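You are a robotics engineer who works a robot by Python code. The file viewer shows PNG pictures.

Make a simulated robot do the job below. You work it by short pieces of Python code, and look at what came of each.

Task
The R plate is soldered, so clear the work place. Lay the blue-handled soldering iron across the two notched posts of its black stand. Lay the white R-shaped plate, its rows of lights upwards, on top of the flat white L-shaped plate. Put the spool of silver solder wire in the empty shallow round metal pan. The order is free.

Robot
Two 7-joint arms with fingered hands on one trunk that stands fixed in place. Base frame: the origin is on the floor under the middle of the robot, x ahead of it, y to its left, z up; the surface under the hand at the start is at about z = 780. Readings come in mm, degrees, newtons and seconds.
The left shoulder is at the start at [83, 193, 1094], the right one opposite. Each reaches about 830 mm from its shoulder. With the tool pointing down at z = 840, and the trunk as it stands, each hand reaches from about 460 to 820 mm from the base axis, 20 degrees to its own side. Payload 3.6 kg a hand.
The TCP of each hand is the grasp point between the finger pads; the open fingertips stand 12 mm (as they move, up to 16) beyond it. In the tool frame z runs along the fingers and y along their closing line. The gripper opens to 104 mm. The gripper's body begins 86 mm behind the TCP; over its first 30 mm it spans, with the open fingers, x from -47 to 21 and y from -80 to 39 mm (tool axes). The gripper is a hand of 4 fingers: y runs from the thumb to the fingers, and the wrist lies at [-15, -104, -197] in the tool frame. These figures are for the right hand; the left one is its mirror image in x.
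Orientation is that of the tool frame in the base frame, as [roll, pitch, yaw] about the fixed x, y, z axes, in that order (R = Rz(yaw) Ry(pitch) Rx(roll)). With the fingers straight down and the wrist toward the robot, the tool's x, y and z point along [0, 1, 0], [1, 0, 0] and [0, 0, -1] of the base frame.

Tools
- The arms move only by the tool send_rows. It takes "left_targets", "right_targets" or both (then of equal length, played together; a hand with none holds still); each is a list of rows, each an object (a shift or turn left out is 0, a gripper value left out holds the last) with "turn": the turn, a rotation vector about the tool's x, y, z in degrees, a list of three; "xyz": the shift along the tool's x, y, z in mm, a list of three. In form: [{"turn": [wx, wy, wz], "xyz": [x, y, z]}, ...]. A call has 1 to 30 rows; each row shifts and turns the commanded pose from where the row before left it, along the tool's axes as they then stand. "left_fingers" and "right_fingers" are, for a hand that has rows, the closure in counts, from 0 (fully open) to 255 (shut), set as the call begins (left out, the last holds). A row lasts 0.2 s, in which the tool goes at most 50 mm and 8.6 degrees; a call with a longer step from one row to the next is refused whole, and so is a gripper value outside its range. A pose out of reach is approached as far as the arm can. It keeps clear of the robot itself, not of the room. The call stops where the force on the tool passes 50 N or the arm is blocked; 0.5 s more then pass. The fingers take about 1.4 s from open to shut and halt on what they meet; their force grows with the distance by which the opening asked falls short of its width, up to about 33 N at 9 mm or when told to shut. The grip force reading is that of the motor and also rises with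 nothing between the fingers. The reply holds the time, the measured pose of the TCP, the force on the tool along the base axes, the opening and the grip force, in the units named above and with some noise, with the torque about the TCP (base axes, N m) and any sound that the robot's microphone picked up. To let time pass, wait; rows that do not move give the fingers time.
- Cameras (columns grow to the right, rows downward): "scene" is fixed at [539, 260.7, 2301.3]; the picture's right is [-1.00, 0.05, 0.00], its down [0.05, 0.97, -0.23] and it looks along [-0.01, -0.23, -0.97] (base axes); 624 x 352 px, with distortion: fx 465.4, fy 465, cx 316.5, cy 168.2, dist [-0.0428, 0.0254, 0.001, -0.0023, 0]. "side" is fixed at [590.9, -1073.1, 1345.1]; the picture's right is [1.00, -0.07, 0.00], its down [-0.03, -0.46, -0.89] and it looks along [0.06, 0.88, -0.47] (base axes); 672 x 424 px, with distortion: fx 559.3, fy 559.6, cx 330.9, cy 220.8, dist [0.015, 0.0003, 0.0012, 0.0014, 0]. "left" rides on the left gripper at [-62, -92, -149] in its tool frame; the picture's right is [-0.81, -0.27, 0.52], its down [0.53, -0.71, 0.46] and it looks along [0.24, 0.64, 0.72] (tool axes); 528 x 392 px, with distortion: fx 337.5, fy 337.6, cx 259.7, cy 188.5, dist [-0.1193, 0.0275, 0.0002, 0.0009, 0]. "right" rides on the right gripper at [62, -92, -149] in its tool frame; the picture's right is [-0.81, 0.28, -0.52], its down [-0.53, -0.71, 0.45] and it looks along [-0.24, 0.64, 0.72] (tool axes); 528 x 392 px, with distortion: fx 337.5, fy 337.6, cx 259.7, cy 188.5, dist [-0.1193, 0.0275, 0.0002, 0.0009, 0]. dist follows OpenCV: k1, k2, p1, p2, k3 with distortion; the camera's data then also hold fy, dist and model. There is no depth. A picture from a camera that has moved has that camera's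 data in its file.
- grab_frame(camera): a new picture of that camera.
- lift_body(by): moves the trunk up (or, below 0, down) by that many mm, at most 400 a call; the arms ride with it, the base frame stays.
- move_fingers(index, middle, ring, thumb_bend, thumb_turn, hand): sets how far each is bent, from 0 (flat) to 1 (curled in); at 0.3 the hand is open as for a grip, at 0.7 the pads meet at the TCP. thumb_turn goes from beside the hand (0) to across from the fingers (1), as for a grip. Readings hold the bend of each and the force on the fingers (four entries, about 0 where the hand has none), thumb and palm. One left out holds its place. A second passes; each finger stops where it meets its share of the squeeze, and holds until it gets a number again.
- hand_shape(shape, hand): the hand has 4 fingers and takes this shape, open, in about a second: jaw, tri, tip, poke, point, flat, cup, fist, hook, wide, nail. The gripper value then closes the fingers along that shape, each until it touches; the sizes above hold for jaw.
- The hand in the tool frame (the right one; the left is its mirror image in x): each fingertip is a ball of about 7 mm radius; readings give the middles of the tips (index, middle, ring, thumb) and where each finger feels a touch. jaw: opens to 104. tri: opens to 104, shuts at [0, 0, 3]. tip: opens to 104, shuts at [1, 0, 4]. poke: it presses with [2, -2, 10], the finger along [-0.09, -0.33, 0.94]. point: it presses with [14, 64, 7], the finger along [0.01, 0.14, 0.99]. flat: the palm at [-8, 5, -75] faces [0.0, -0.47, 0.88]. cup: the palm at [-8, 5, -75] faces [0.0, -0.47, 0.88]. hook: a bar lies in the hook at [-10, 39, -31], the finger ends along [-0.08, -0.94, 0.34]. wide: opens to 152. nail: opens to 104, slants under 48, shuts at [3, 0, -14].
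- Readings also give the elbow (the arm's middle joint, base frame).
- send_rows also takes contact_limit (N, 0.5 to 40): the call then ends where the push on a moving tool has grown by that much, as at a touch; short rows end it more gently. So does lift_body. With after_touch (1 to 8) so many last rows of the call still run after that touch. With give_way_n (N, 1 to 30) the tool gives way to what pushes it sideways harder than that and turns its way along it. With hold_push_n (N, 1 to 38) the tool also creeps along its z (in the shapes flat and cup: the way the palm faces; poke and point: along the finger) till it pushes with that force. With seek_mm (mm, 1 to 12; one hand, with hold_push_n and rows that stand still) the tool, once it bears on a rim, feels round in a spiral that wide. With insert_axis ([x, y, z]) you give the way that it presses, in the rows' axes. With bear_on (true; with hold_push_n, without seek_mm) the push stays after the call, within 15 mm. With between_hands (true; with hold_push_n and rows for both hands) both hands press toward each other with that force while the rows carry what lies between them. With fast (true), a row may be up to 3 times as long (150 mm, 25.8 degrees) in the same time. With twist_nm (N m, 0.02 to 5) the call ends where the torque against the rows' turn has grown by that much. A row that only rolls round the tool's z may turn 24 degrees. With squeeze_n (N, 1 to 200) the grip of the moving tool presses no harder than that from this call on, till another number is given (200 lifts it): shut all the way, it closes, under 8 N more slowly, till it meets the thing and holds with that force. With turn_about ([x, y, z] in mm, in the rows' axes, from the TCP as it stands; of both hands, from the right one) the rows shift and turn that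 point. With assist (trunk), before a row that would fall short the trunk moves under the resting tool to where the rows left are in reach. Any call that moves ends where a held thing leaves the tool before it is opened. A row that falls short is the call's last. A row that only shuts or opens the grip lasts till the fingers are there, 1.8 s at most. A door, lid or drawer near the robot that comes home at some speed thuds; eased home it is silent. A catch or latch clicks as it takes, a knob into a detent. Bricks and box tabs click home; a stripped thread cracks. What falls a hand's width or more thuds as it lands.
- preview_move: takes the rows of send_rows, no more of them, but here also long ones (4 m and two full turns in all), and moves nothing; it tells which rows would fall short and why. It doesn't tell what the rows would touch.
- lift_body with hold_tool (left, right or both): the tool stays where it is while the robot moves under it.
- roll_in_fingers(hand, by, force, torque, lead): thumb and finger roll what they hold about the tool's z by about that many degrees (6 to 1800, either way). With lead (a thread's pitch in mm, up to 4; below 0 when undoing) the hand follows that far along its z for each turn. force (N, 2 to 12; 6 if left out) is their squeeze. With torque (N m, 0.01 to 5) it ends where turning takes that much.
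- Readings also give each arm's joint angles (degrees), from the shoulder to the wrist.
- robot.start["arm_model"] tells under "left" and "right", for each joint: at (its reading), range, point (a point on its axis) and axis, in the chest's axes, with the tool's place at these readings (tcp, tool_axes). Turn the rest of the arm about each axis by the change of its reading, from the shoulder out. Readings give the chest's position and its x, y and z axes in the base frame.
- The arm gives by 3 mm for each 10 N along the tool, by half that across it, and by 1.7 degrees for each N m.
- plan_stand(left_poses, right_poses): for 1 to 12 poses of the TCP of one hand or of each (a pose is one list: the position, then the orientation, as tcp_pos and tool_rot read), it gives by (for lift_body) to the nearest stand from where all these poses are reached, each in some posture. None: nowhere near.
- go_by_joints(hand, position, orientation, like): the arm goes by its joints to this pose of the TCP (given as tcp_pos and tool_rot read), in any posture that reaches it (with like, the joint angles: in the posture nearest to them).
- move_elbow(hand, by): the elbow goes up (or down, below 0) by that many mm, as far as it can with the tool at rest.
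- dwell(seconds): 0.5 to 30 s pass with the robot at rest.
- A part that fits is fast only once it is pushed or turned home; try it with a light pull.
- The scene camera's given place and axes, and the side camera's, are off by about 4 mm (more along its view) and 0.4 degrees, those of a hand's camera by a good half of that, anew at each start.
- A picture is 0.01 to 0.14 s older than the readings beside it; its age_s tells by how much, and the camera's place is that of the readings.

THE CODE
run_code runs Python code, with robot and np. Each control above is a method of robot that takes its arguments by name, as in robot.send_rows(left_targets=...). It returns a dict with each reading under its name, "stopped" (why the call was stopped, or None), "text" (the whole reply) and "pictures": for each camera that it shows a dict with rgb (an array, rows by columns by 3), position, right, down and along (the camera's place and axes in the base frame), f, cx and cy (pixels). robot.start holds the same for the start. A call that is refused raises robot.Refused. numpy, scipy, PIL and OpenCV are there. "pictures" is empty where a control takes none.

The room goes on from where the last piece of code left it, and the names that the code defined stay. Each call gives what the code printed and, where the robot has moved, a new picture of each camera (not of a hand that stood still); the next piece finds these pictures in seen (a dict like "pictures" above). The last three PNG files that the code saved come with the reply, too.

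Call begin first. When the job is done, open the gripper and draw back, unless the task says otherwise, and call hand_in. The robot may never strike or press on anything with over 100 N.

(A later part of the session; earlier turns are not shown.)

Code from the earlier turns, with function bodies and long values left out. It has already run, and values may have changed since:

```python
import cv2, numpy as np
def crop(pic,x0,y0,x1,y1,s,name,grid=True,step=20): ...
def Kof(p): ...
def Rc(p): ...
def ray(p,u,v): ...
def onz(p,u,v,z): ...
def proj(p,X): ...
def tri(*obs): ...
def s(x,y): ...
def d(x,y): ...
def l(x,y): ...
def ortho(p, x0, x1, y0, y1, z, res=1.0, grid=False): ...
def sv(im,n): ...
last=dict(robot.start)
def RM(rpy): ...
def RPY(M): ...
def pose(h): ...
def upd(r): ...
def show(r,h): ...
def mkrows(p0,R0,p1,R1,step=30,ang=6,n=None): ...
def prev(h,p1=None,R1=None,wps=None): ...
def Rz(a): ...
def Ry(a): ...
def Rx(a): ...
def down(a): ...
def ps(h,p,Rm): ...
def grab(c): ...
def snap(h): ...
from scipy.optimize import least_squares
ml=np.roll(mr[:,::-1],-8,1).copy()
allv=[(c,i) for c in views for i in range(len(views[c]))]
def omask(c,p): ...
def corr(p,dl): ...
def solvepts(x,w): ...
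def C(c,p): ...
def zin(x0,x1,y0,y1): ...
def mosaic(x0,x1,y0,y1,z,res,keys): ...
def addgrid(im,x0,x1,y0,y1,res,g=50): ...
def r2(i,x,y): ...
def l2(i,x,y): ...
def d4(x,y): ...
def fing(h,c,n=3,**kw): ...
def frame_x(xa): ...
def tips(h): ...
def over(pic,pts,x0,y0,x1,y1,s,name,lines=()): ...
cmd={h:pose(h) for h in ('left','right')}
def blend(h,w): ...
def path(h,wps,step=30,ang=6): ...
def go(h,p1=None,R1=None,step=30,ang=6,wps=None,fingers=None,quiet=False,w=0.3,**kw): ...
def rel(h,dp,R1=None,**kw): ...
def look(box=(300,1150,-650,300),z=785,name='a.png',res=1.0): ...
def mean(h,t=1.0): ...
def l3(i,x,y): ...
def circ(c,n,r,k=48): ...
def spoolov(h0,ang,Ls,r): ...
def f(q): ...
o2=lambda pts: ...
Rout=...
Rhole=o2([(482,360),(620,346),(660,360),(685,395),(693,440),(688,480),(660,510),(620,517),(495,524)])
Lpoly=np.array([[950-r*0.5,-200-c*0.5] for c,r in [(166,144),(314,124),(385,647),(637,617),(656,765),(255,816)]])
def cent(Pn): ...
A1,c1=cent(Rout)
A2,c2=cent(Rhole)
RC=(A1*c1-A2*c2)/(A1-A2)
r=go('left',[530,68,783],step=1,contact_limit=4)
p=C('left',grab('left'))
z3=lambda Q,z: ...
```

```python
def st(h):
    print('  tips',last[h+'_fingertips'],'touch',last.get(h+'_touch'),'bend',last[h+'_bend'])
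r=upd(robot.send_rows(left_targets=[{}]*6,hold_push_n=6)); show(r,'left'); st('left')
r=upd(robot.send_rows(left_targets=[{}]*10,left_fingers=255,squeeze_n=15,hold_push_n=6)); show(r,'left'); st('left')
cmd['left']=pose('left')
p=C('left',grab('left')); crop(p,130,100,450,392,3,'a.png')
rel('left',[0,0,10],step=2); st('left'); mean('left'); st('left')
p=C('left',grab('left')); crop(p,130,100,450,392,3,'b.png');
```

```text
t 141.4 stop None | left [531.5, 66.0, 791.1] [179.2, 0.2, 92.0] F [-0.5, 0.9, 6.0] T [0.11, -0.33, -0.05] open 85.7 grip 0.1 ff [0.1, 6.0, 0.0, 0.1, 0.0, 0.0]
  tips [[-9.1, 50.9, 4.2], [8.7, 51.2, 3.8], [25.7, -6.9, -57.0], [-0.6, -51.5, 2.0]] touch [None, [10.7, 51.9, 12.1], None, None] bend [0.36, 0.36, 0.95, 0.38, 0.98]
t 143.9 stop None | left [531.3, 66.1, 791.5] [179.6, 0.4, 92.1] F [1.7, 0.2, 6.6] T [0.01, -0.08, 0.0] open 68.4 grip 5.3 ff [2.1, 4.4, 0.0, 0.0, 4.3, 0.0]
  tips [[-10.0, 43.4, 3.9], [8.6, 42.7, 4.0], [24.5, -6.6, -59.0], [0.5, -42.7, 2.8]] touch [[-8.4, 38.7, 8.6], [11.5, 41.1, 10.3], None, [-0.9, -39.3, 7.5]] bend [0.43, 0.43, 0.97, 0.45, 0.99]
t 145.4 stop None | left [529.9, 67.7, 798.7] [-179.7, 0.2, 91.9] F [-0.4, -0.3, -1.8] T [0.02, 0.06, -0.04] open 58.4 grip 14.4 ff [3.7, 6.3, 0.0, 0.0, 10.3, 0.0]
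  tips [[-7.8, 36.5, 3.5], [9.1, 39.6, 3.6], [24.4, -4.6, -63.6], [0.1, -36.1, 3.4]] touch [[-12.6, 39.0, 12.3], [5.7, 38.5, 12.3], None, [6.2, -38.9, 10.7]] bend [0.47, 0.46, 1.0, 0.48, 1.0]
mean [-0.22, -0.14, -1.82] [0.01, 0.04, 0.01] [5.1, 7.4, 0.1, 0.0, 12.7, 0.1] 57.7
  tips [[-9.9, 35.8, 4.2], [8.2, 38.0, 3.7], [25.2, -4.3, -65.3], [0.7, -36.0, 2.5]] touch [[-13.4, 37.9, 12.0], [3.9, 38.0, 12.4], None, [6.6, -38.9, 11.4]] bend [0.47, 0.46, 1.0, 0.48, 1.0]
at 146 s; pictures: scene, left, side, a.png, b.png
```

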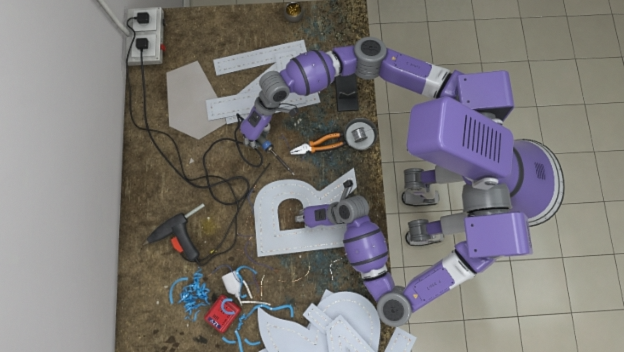

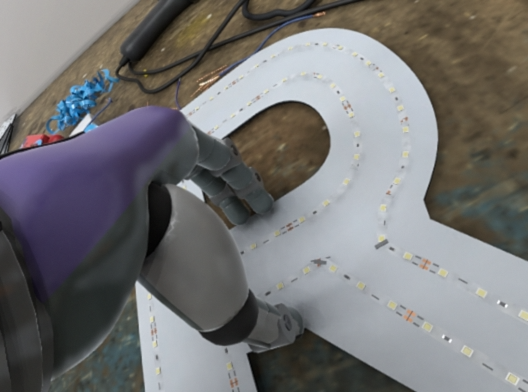

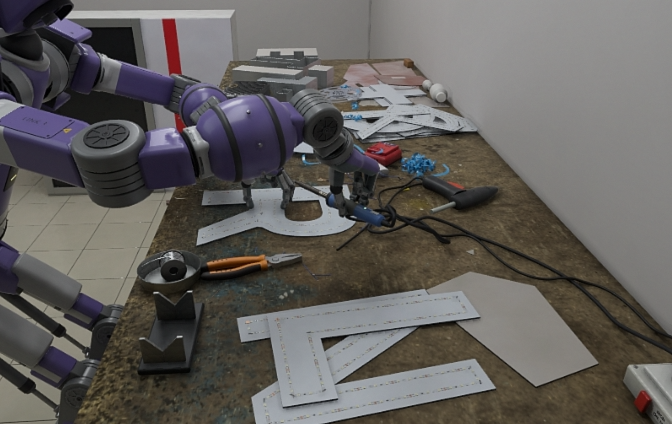

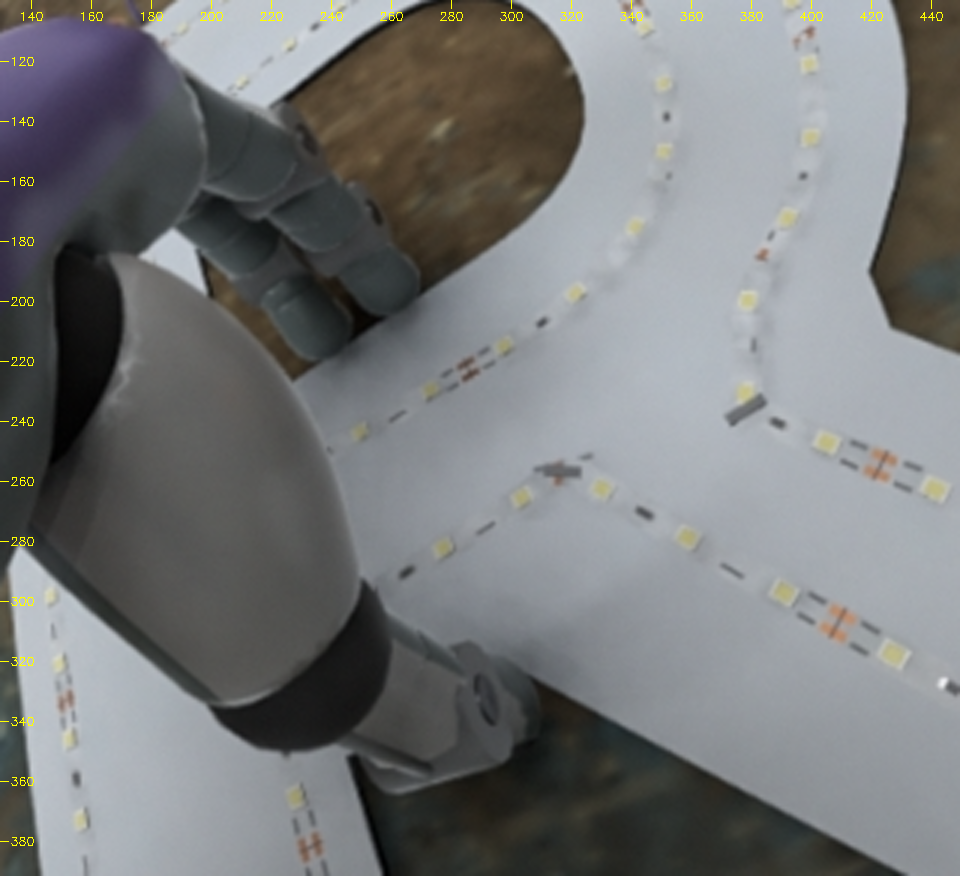

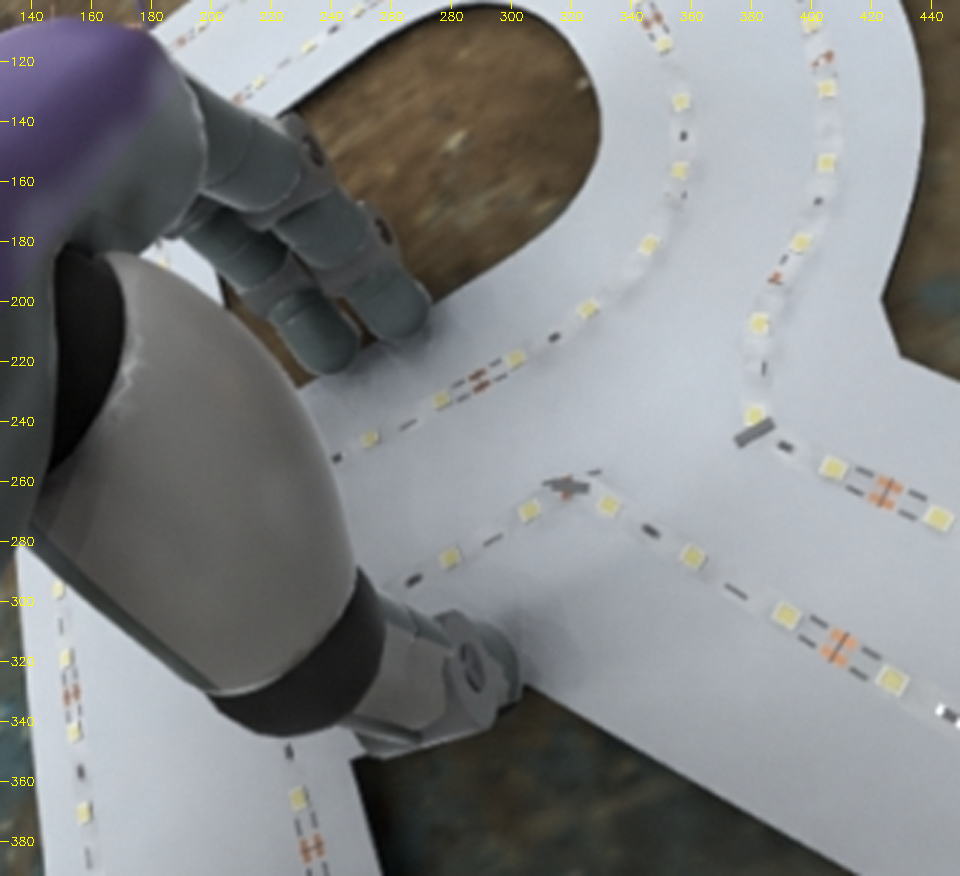

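```python
rel('left',[0,0,6],step=2); st('left')
p0=grab('left')
for i in range(3): mean('left',3); st('left')
rel('left',[0,20,0],step=10); rel('left',[-10,0,0],step=10); mean('left'); st('left')
p1=grab('left')
sv(np.hstack([crop(p0,130,100,450,392,2,'a.png'),crop(p1,130,100,450,392,2,'a.png')]),'a.png')
crop(grab('side'),180,150,400,270,5,'b.png');
```

```text
t 147.3 stop None | left [529.5, 67.2, 804.7] [-179.7, 0.2, 91.9] F [-0.3, -1.1, -2.9] T [-0.02, 0.1, 0.02] open 57.7 grip 14.6 ff [5.2, 7.4, 0.0, 0.0, 12.6, 0.0]
  tips [[-9.9, 35.8, 4.2], [8.2, 38.0, 3.7], [25.2, -4.3, -65.3], [0.7, -36.0, 2.5]] touch [[-13.2, 38.3, 11.8], [4.3, 38.1, 12.0], None, [7.4, -38.7, 10.6]] bend [0.47, 0.46, 1.0, 0.48, 1.0]
mean [-0.07, -0.04, -1.89] [0.01, 0.06, 0.01] [5.1, 7.4, 0.1, 0.0, 12.6, 0.0] 57.7
  tips [[-9.9, 35.8, 4.2], [8.2, 38.0, 3.7], [25.2, -4.3, -65.3], [0.7, -36.0, 2.5]] touch [[-13.3, 38.3, 11.9], [4.0, 37.6, 11.9], None, [7.0, -39.6, 10.7]] bend [0.47, 0.46, 1.0, 0.48, 1.0]
mean [0.06, 0.12, -2.14] [-0.03, 0.05, 0.0] [5.3, 7.4, 0.1, 0.1, 12.6, 0.0] 57.7
  tips [[-9.9, 35.8, 4.2], [8.2, 38.0, 3.7], [25.2, -4.3, -65.3], [0.7, -36.0, 2.5]] touch [[-12.9, 37.1, 12.2], [3.4, 38.1, 11.8], None, [7.0, -39.0, 11.0]] bend [0.47, 0.46, 1.0, 0.48, 1.0]
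mean [0.05, 0.15, -2.16] [0.0, 0.1, 0.0] [5.3, 7.4, 0.0, 0.1, 12.6, 0.0] 57.7
  tips [[-9.9, 35.8, 4.2], [8.2, 38.0, 3.7], [25.2, -4.3, -65.3], [0.7, -36.0, 2.5]] touch [[-13.0, 37.9, 11.3], [3.5, 38.3, 12.0], None, [6.1, -38.7, 10.7]] bend [0.47, 0.46, 1.0, 0.48, 1.0]
t 157.4 stop stopped in row 2 (left hand): the held thing left the tool; the commanded pose is now the measured one | left [530.3, 85.4, 806.4] [-179.9, 0.1, 92.2] F [0.6, 0.3, -0.4] T [-0.01, 0.03, 0.02] open 23.3 grip 0.1 ff [0.0, 0.1, 0.0, 0.0, 0.0, 0.0]
t 158.1 stop None | left [519.3, 84.1, 807.1] [-180.0, 0.1, 92.0] F [-0.4, -0.4, 0.0] T [0.02, 0.0, -0.02] open 0.1 grip 1.3 ff [0.1, 0.1, 0.0, 0.0, 0.0, 0.0]
mean [-0.02, 0.04, -0.17] [0.01, 0.01, 0.02] [0.0, 0.1, 0.1, 0.0, 0.0, 0.0] 0.1
  tips [[-10.3, 4.5, 3.8], [9.3, 1.9, 4.7], [24.5, -5.5, -62.7], [-0.7, -1.8, 2.2]] touch [[-13.0, 37.9, 11.3], [3.5, 38.3, 12.0], None, [6.1, -38.7, 10.7]] bend [0.7, 0.71, 1.0, 0.7, 1.0]
at 160 s; pictures: scene, left, side, a.png, b.png
```

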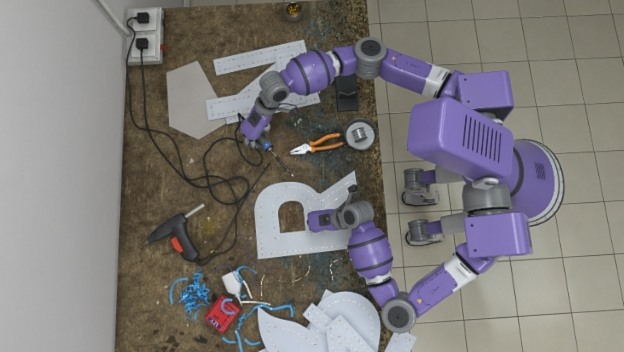

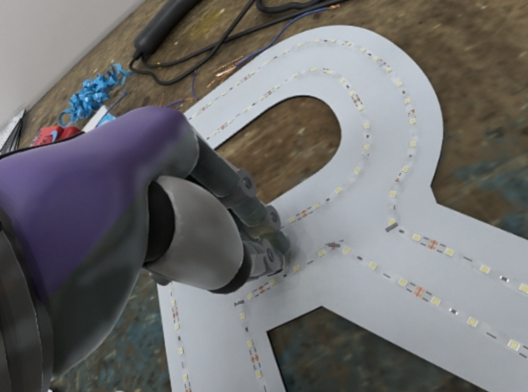

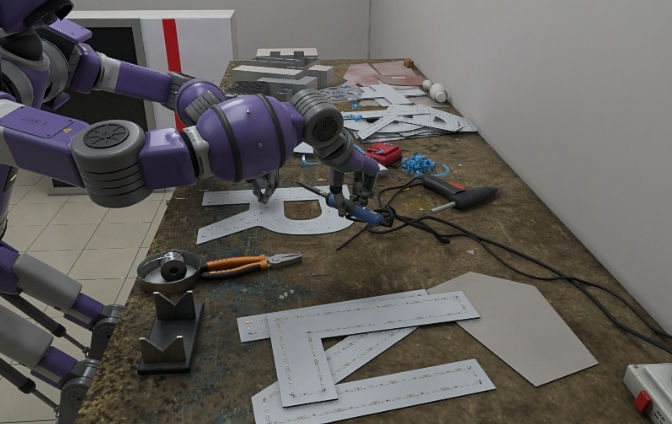

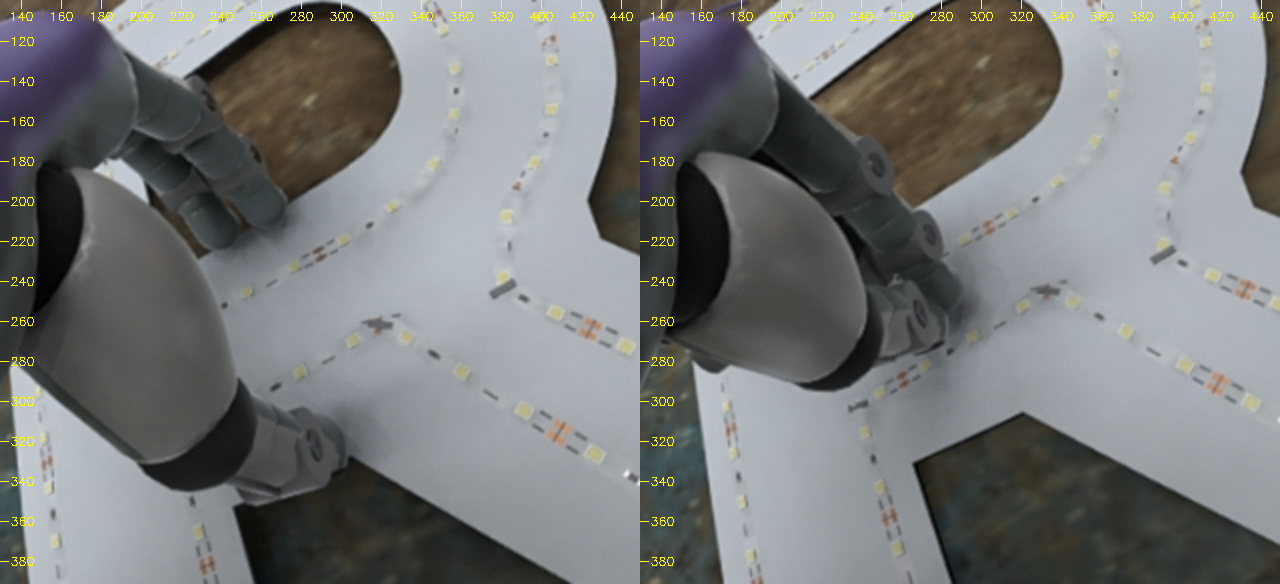

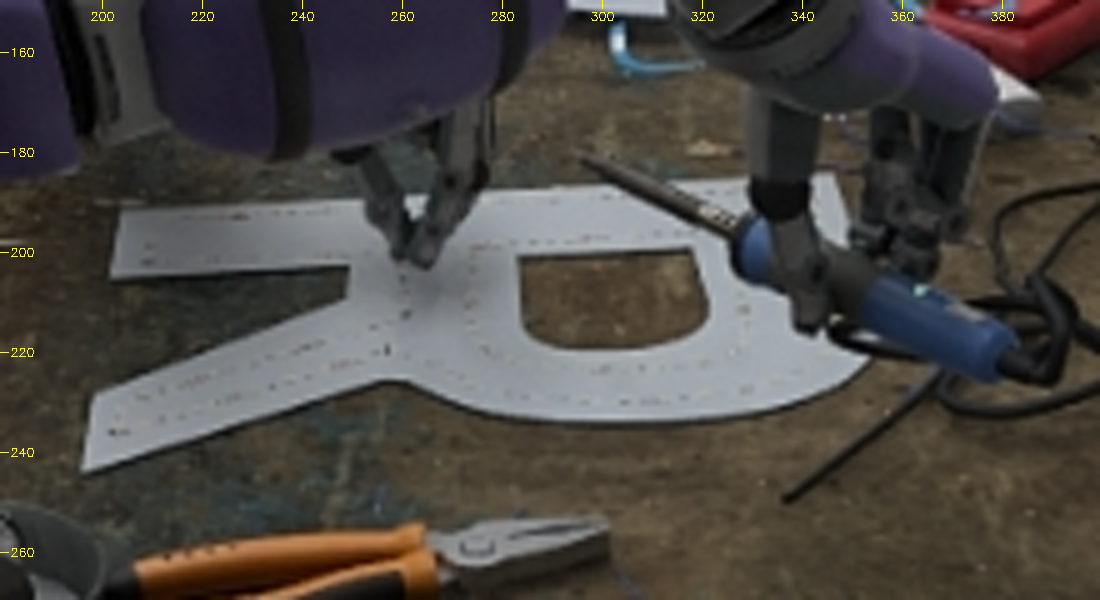

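```python
cmd['left']=pose('left')
rel('left',[0,0,60],step=15); fing('left',38,1,squeeze_n=200)
go('left',[500,230,950],down(-20),step=25,ang=5)
pL=C('left',snap('left'))
def dens(Q,st=4):
    out=[]
    for a,b in zip(Q,np.roll(Q,-1,0)):
        k=max(1,int(np.linalg.norm(b-a)/st)); out+=[a+(b-a)*t for t in np.arange(k)/k]
    return np.array(out)
def RT(Q,q): # q: dx,dy,deg about RC
    c,s_=np.cos(np.radians(q[2])),np.sin(np.radians(q[2])); return (np.array(Q)-RC)@np.array([[c,s_],[-s_,c]])+RC+q[:2]
REFBOX=(330,780,-150,250)
ref=mosaic(*REFBOX,782.3,1.0,[k for k in allv if k[0]=='left'])
def fitR(pic,q0,z=782.3,mask=None):
    g=pic['rgb'].astype(np.float32).min(2); g=cv2.GaussianBlur(g,(0,0),0.7)
    from scipy.ndimage import map_coordinates as mc
    pts=[];nr=[]
    for Q,sg in ((Rout,1),(Rhole,-1)):
        for a,b in zip(Q,np.roll(Q,-1,0)):
            Ln=np.linalg.norm(b-a)
            if Ln<35: continue
            t=(b-a)/Ln
            for u in np.arange(8,Ln-7,5): pts.append(a+t*u); nr.append(sg*np.array([-t[1],t[0]]))
    pts=np.array(pts);nr=np.array(nr)
    if cv2.pointPolygonTest(Rout.astype(np.float32),tuple(map(float,pts[0]+3*nr[0])),False)>0: nr=-nr
    q=np.array(q0,float)
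    for rng in (14,6,4):
        Pw=RT(pts,q);Nw=RT(pts+nr,q)-Pw; ds=np.arange(-rng,rng+.1,0.25); tg=[];id_=[]
        for i in range(len(pts)):
            uv=proj(pic,np.c_[Pw[i]+ds[:,None]*Nw[i],np.full(len(ds),z)])
            if uv.min()<2 or uv[:,0].max()>g.shape[1]-3 or uv[:,1].max()>g.shape[0]-3: continue
            if mask is not None and mask[uv[:,1].astype(int),uv[:,0].astype(int)].any(): continue
            v=mc(g,[uv[:,1],uv[:,0]],order=3,prefilter=False); dv=v[:-4]-v[4:]; j=dv.argmax()
            if v[:j+1].max()-v[j:].min()<45: continue
            tg.append(Pw[i]+ds[j+2]*Nw[i]); id_.append(i)
        tg=np.array(tg)
        fn=lambda q:((RT(pts[id_],q)-tg)*Nw[id_]).sum(1)
        q=least_squares(fn,q,loss='cauchy',f_scale=0.7).x
    print('fit',q,len(id_),np.median(np.abs(fn(q)))); return q
qR=fitR(pL,[0,10,-1],mask=ml)
pS=C('scene',grab('scene')); fitR(pS,qR)
over(pL,[],0,0,528,392,2,'b.png',[z3(dens(RT(Rout,qR)),782.3),z3(dens(RT(Rhole,qR)),782.3)]);
```

```text
t 163.4 stop None | left [519.9, 84.2, 867.7] [-179.9, 0.1, 92.0] F [-0.9, -0.2, 0.3] T [0.01, 0.0, 0.01] open 0.1 grip 15.0 ff [0.0, 0.0, 0.0, 0.0, 0.1, 0.0]
t 166.3 stop None | left [500.0, 230.9, 951.7] [179.6, 0.3, 70.0] F [0.4, -0.1, -0.3] T [-0.04, 0.02, -0.01] open 87.7 grip 0.1 ff [0.1, 0.0, 0.0, 0.0, 0.0, 0.0]
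fit [-2.6  6.7 -1.9] 180 0.23569710414708483
fit [-2.4  7.9 -1.9] 261 0.2665811979905363
at 167 s; pictures: scene, left, side, b.png
```

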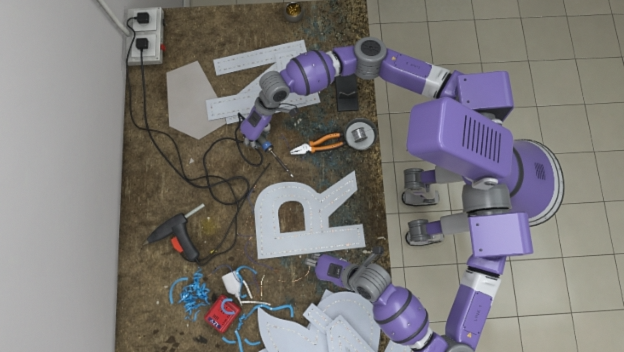

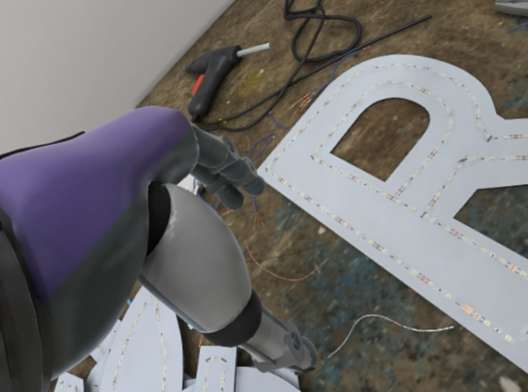

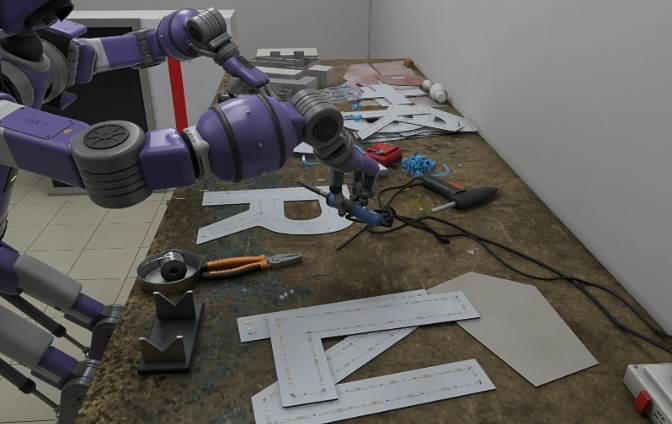

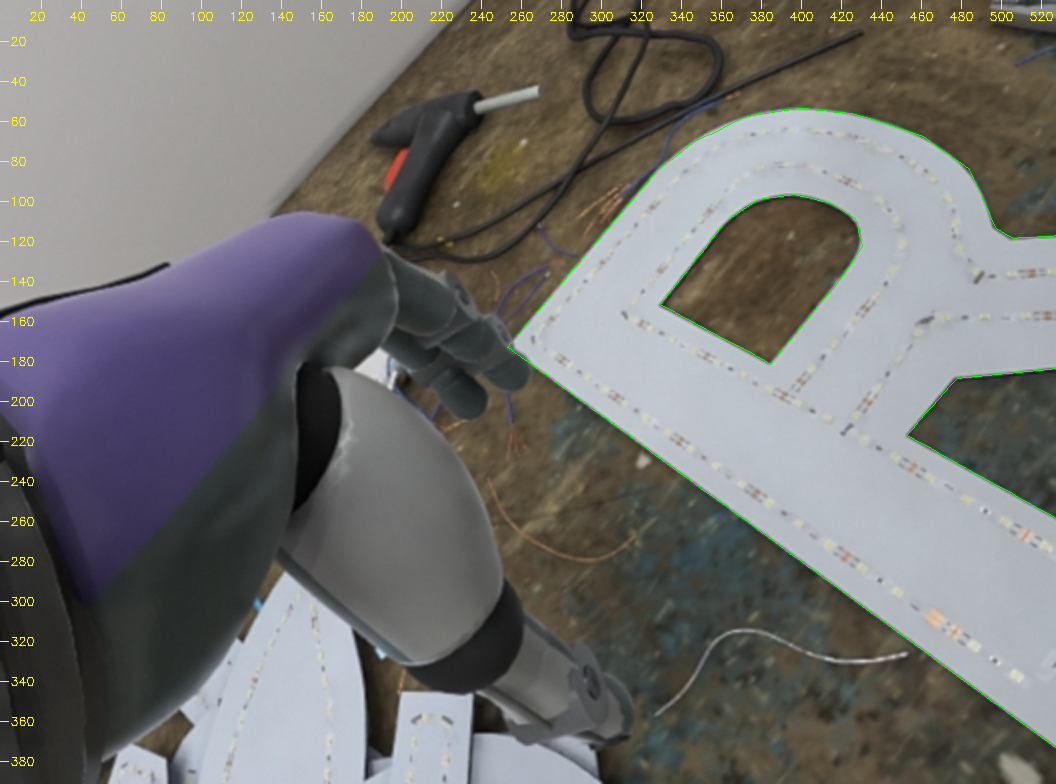

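```python
Rp=down(44)@Ry(3.9)
go('right',[695,-172,830],Rp,step=10,ang=3); mean('right',2)
p=C('right',grab('right')); crop(p,0,0,528,392,2,'a.png')
r=go('right',[695,-172,800],step=5); mean('right',2)
r=go('right',[695,-172,788],step=1,contact_limit=2); mean('right',2)
p=C('right',grab('right')); crop(p,0,0,528,392,2,'b.png'); crop(grab('side'),260,150,480,330,4,'c.png');
```

```text
t 168.6 stop None | right [694.8, -173.7, 828.7] [179.5, -3.8, 133.9] F [-0.3, -0.6, -0.7] T [0.0, 0.04, -0.02] open 16.2 grip 18.1 ff [7.1, 8.9, 0.1, 0.0, 16.2, 0.0]
mean [-0.31, -0.25, -0.72] [0.0, 0.01, -0.04] [7.1, 8.9, 0.0, 0.0, 16.2, 0.0] 16.2
t 172.2 stop None | right [695.9, -171.7, 801.8] [179.5, -3.8, 133.8] F [-0.6, -0.9, -0.4] T [0.02, -0.04, 0.0] open 16.2 grip 17.8 ff [7.7, 8.0, 0.1, 0.0, 16.4, 0.0]
mean [-0.29, -0.71, -0.4] [0.05, 0.01, -0.1] [7.7, 8.1, 0.0, 0.0, 16.3, 0.1] 16.2
t 176.3 stop stopped in row 8 (right hand): the force on the tool changed by as much as was asked; the commanded pose now lies on the row's line, as far along as the tool got | right [696.6, -172.3, 795.0] [179.4, -3.8, 133.8] F [-1.1, -1.0, 0.6] T [0.03, -0.01, -0.07] open 16.2 grip 18.1 ff [7.7, 8.0, 0.0, 0.0, 16.3, 0.0]
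mean [-0.52, -0.79, 1.36] [0.07, 0.0, -0.03] [7.8, 8.0, 0.1, 0.1, 16.4, 0.0] 16.2
at 178 s; pictures: scene, right, side, a.png, b.png, c.png
```

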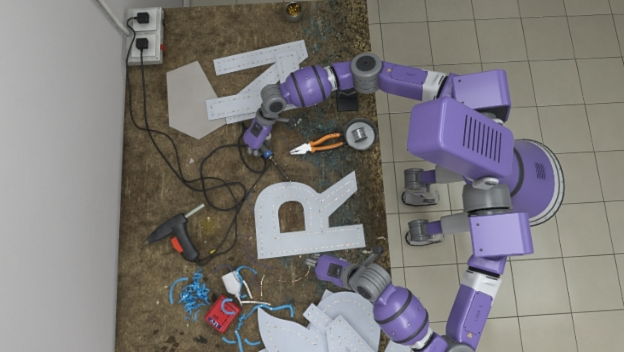

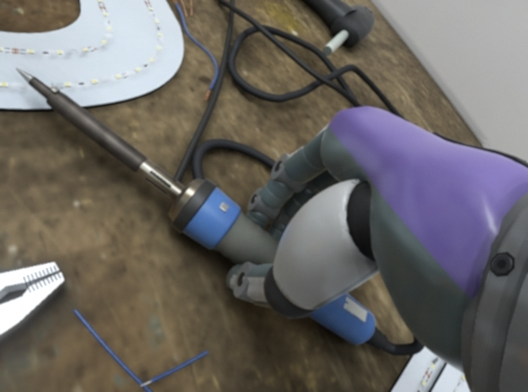

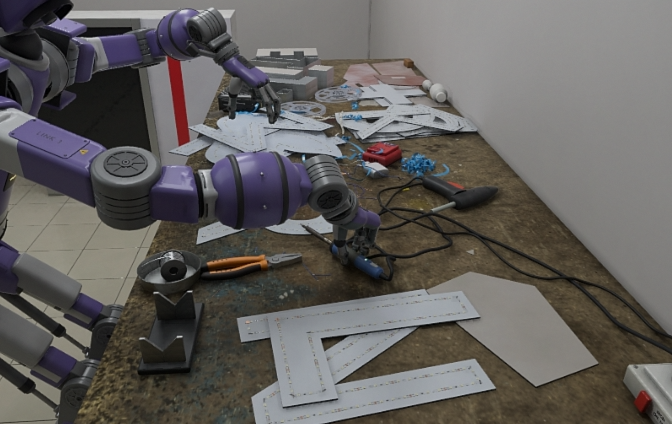

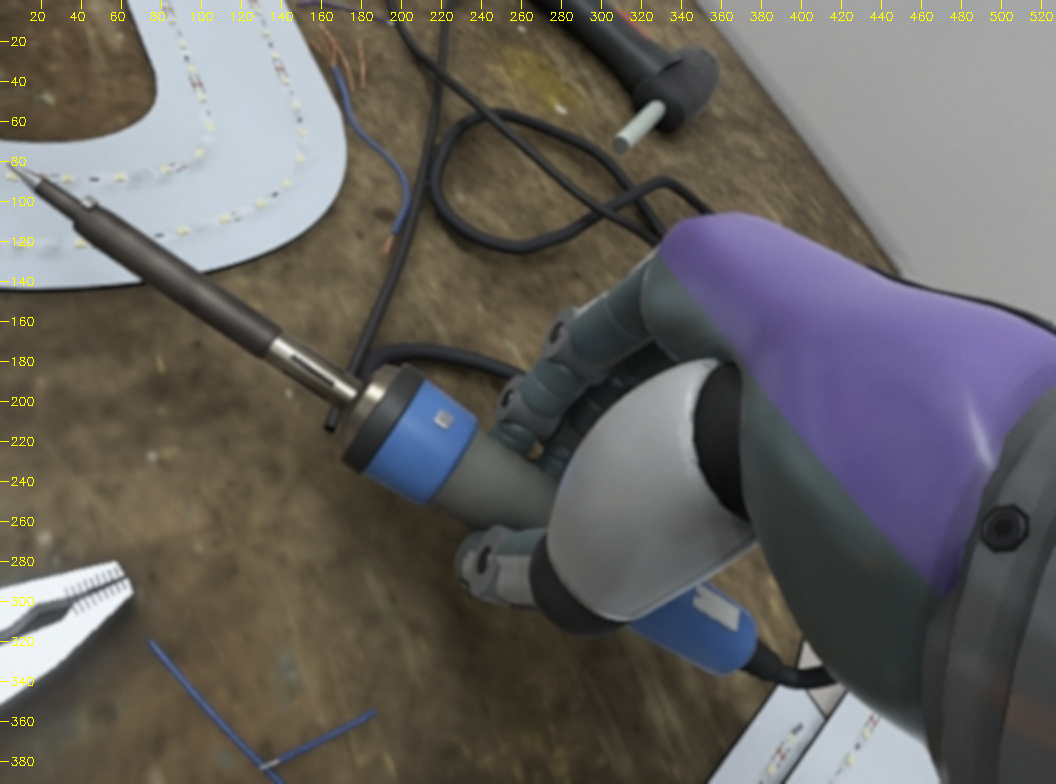

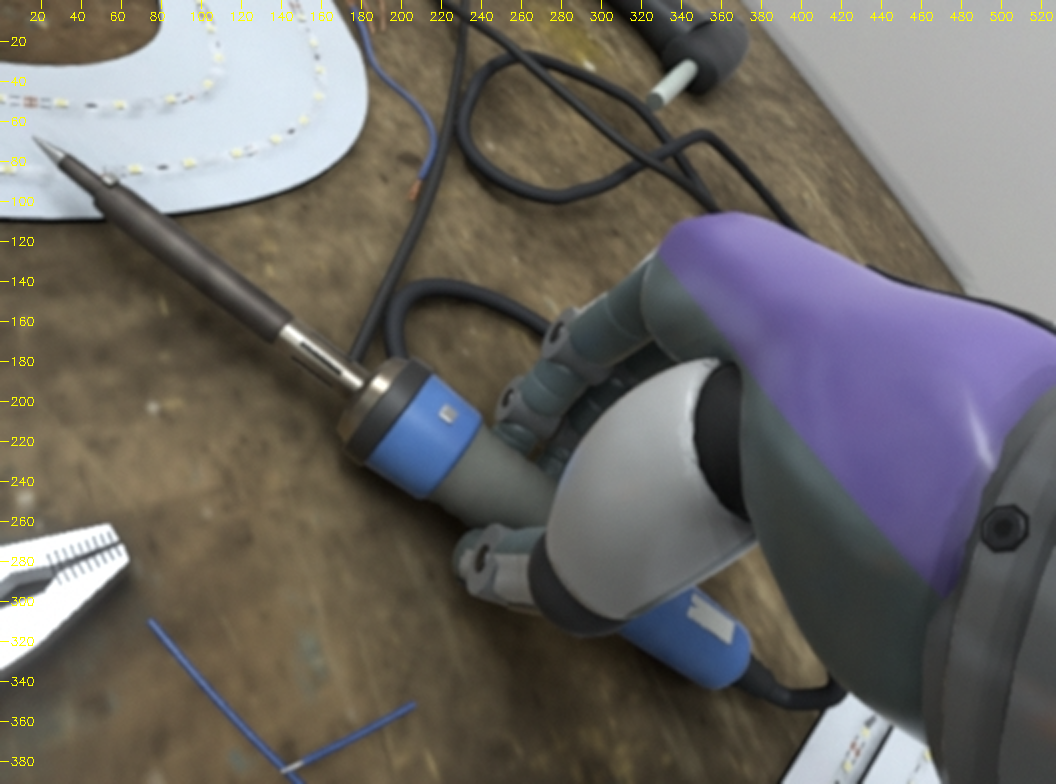

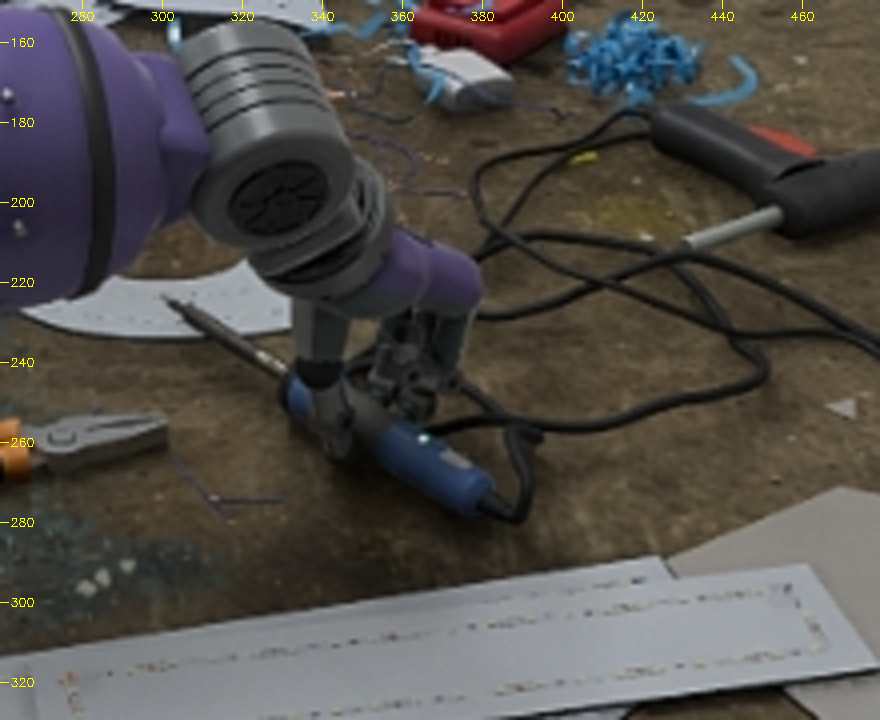

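```python
rel('right',[0,0,8],step=4,quiet=True)
go('right',[676,-178,803],down(34)@Ry(3.9),step=6,ang=2); mean('right',3)
p=C('right',grab('right')); crop(p,0,0,528,392,2,'b.png'); look(box=(450,1050,-450,150),res=0.6);
```

```text
t 180.4 stop None | right [675.3, -177.0, 802.8] [-179.8, -3.8, 123.9] F [-0.1, -0.6, -0.2] T [-0.06, 0.0, 0.01] open 16.2 grip 18.7 ff [7.4, 8.6, 0.0, 0.1, 16.1, 0.2]
mean [-0.14, 0.04, -0.7] [0.02, -0.01, -0.02] [7.5, 8.5, 0.0, 0.1, 16.0, 0.0] 16.2
at 183 s; pictures: scene, right, side, b.png, a.png
```

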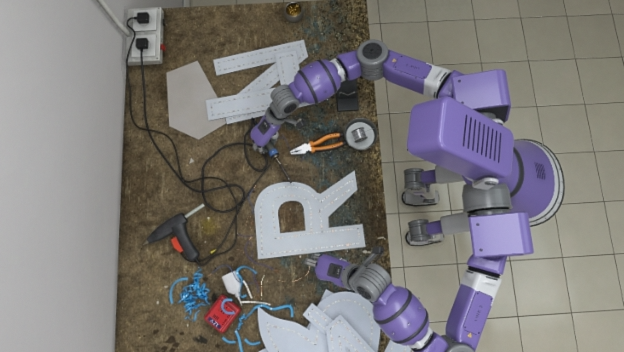

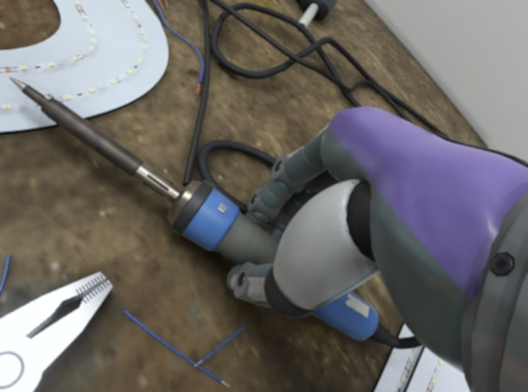

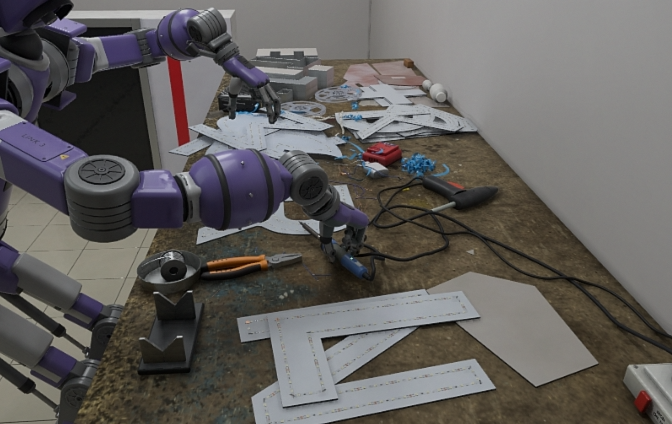

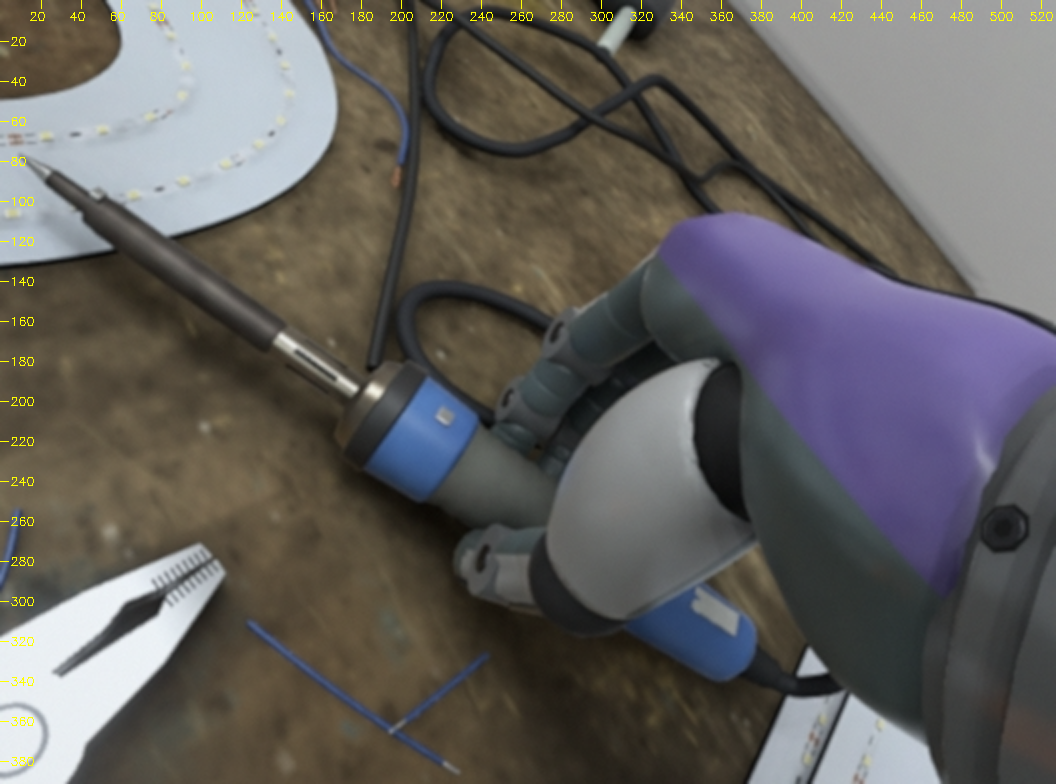

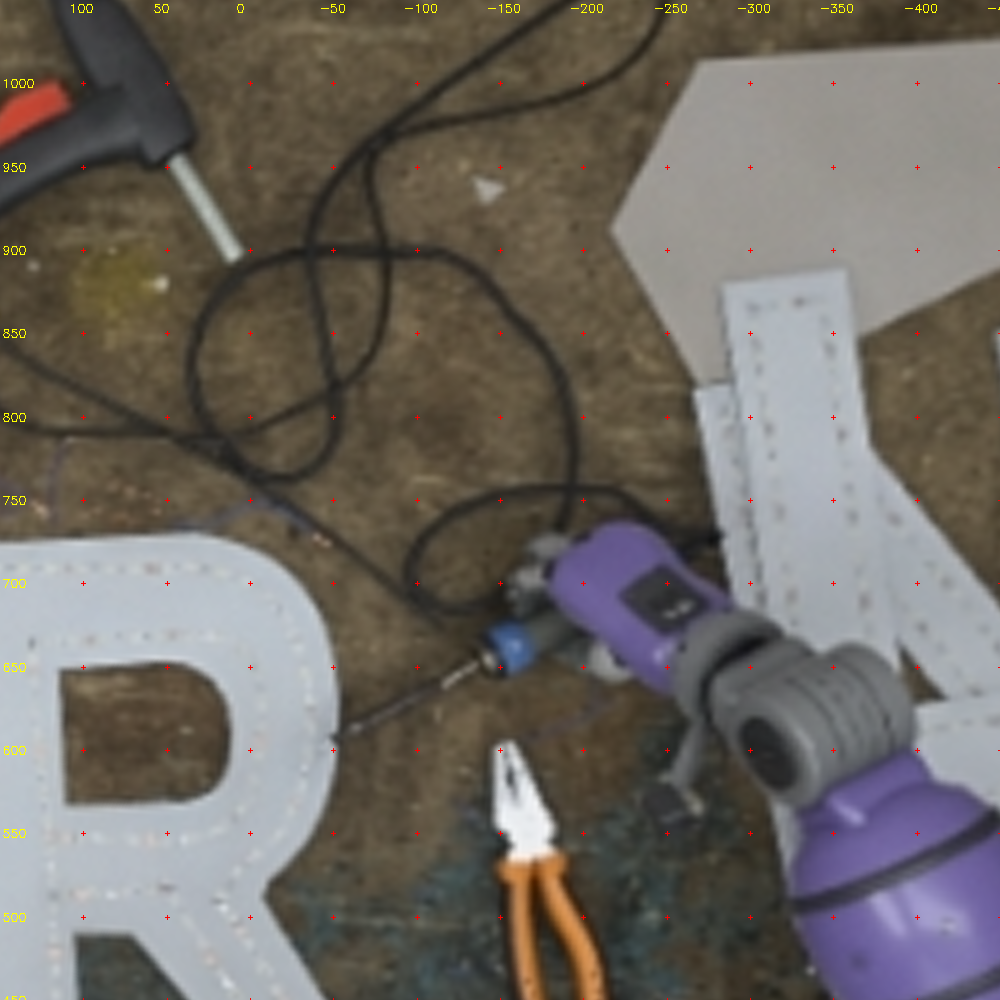

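```python
go('right',[671,-179,801],down(37)@Ry(3.9),step=5,ang=2); mean('right',2)
r=go('right',[671,-179,788],step=1,contact_limit=1.5); mean('right',2)
r=fing('right',190,3); show(r,'right')
r=fing('right',160,3); show(r,'right')
p=C('right',grab('right')); crop(p,0,0,528,392,2,'b.png')
```

```text
t 184.3 stop None | right [671.0, -178.6, 801.0] [-179.8, -3.8, 127.1] F [0.2, 1.0, -0.9] T [-0.02, 0.0, -0.03] open 16.1 grip 17.8 ff [7.5, 8.4, 0.1, 0.0, 16.1, 0.1]
mean [0.19, -0.23, -0.77] [-0.02, 0.0, -0.04] [7.6, 8.5, 0.0, 0.0, 16.0, 0.0] 16.1
t 189.6 stop stopped in row 14 (right hand): the force on the tool changed by as much as was asked; the commanded pose now lies on the row's line, as far along as the tool got | right [671.1, -178.7, 791.6] [-179.9, -3.8, 127.1] F [-0.3, 0.1, 0.9] T [0.0, -0.02, -0.01] open 16.1 grip 17.9 ff [7.3, 8.7, 0.1, 0.0, 16.4, 0.1]
mean [-0.23, -0.05, 0.17] [0.01, -0.03, -0.01] [7.5, 8.6, 0.0, 0.0, 16.3, 0.0] 16.1
t 192.9 stop None | right [670.9, -179.4, 791.2] [-179.8, -3.8, 127.0] F [-0.8, -0.9, 1.2] T [-0.01, -0.03, 0.0] open 27.5 grip 0.0 ff [0.0, 1.7, 0.0, 0.0, 0.1, 0.0]
t 193.9 stop None | right [670.9, -179.6, 791.6] [-179.9, -3.8, 127.1] F [-0.9, 0.2, 1.9] T [0.0, -0.06, -0.02] open 39.7 grip 0.0 ff [0.0, 2.8, 0.0, 0.0, 0.0, 0.0]
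at 194 s; pictures: scene, right, side, b.png
```

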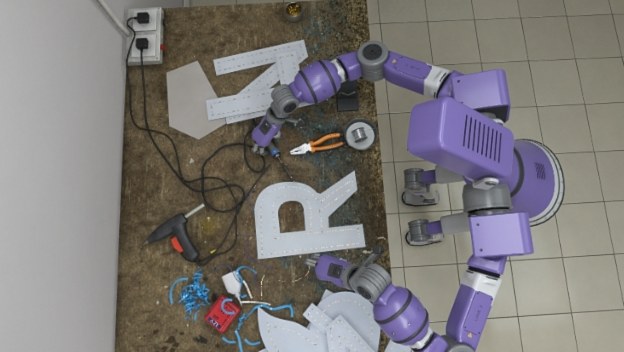

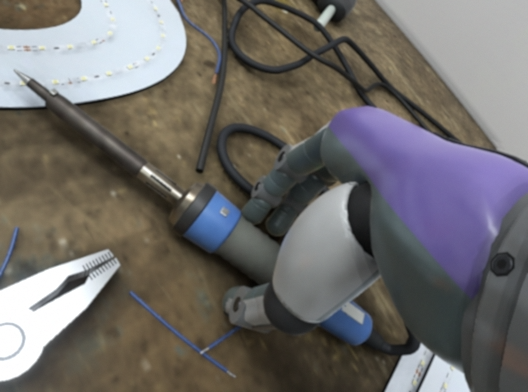

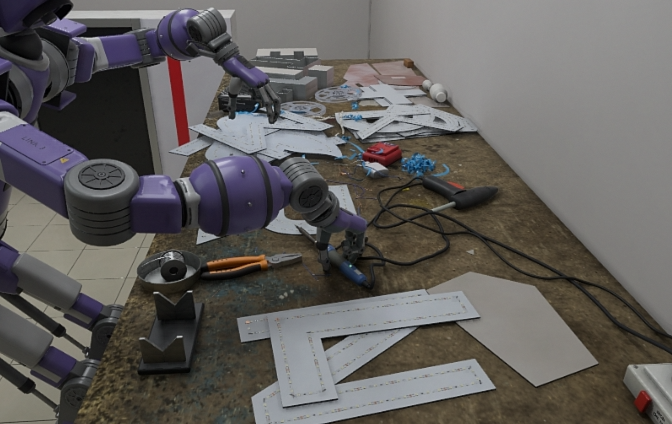

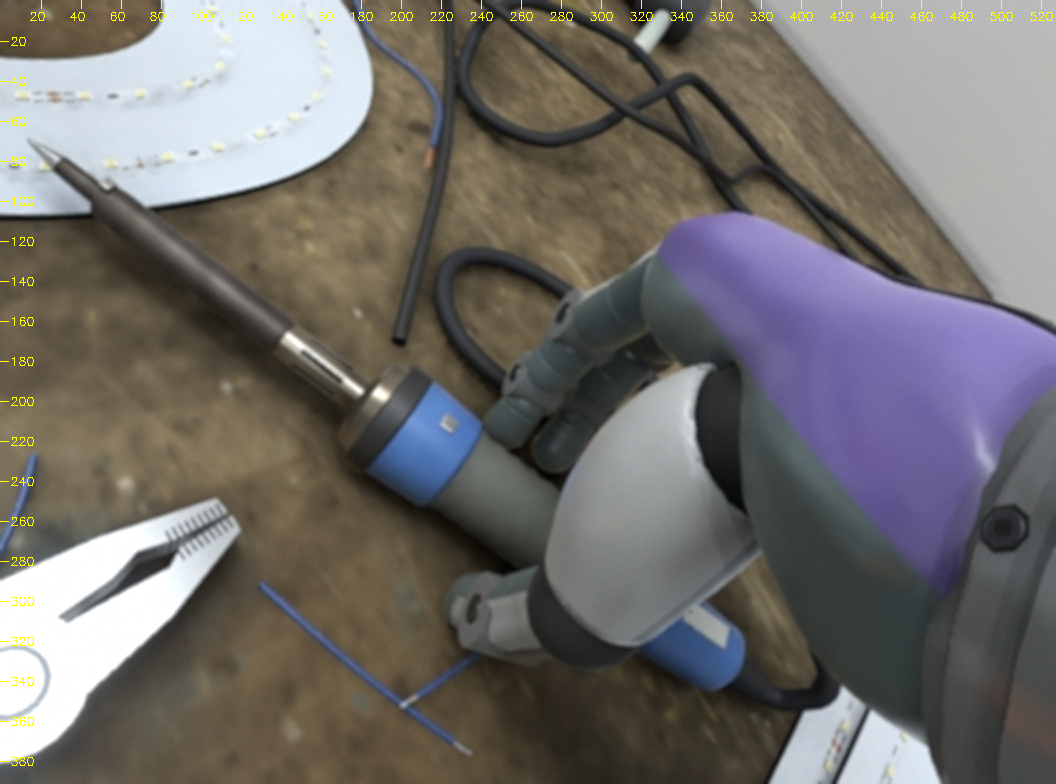

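```python
cmd['right']=pose('right')
rel('right',[0,0,25],step=5); rel('right',[0,0,70],step=20)
fing('right',30,1,squeeze_n=200)
go('right',[540,-120,900],down(10),step=25,ang=5)
pIron=C('right',snap('right')); crop(pIron,0,0,528,392,2,'b.png')
GL=RT([[625,145]],qR)[0]; aL=-90+4.8+qR[2]; GR=RT([[530,69]],qR)[0]; aR=1.6+qR[2]
print(GL,aL,GR,aR)
prev('left',wps=[([*GL,900],down(aL)),([*GL,792],down(aL))])
```

```text
t 195.2 stop None | right [670.5, -178.7, 815.9] [-179.7, -3.9, 127.0] F [-0.3, 0.0, 0.2] T [0.0, 0.01, 0.0] open 39.2 grip 0.1 ff [0.0, 0.0, 0.0, 0.0, 0.0, 0.0]
t 196.5 stop None | right [672.7, -179.4, 887.6] [-179.8, -3.8, 127.0] F [-0.2, -0.6, -0.2] T [0.0, -0.02, 0.0] open 39.2 grip 0.0 ff [0.0, 0.0, 0.0, 0.0, 0.0, 0.1]
t 199.0 stop None | right [540.1, -120.2, 901.4] [-179.9, 0.2, 99.8] F [-0.2, 0.1, 0.4] T [0.0, -0.05, 0.01] open 92.3 grip 0.2 ff [0.0, 0.1, 0.1, 0.0, 0.1, 0.0]
[625.  149.7] -87.13584048191368 [527.5  77. ] -0.33584048191366533
every row is in reach
left fingertips at the last pose, as now bent (base frame): [[618.0, 98.0, 788.0], [635.0, 98.0, 788.0], [649.0, 157.0, 847.0], [622.0, 201.0, 789.0]]
at 200 s; pictures: scene, right, side, b.png
```

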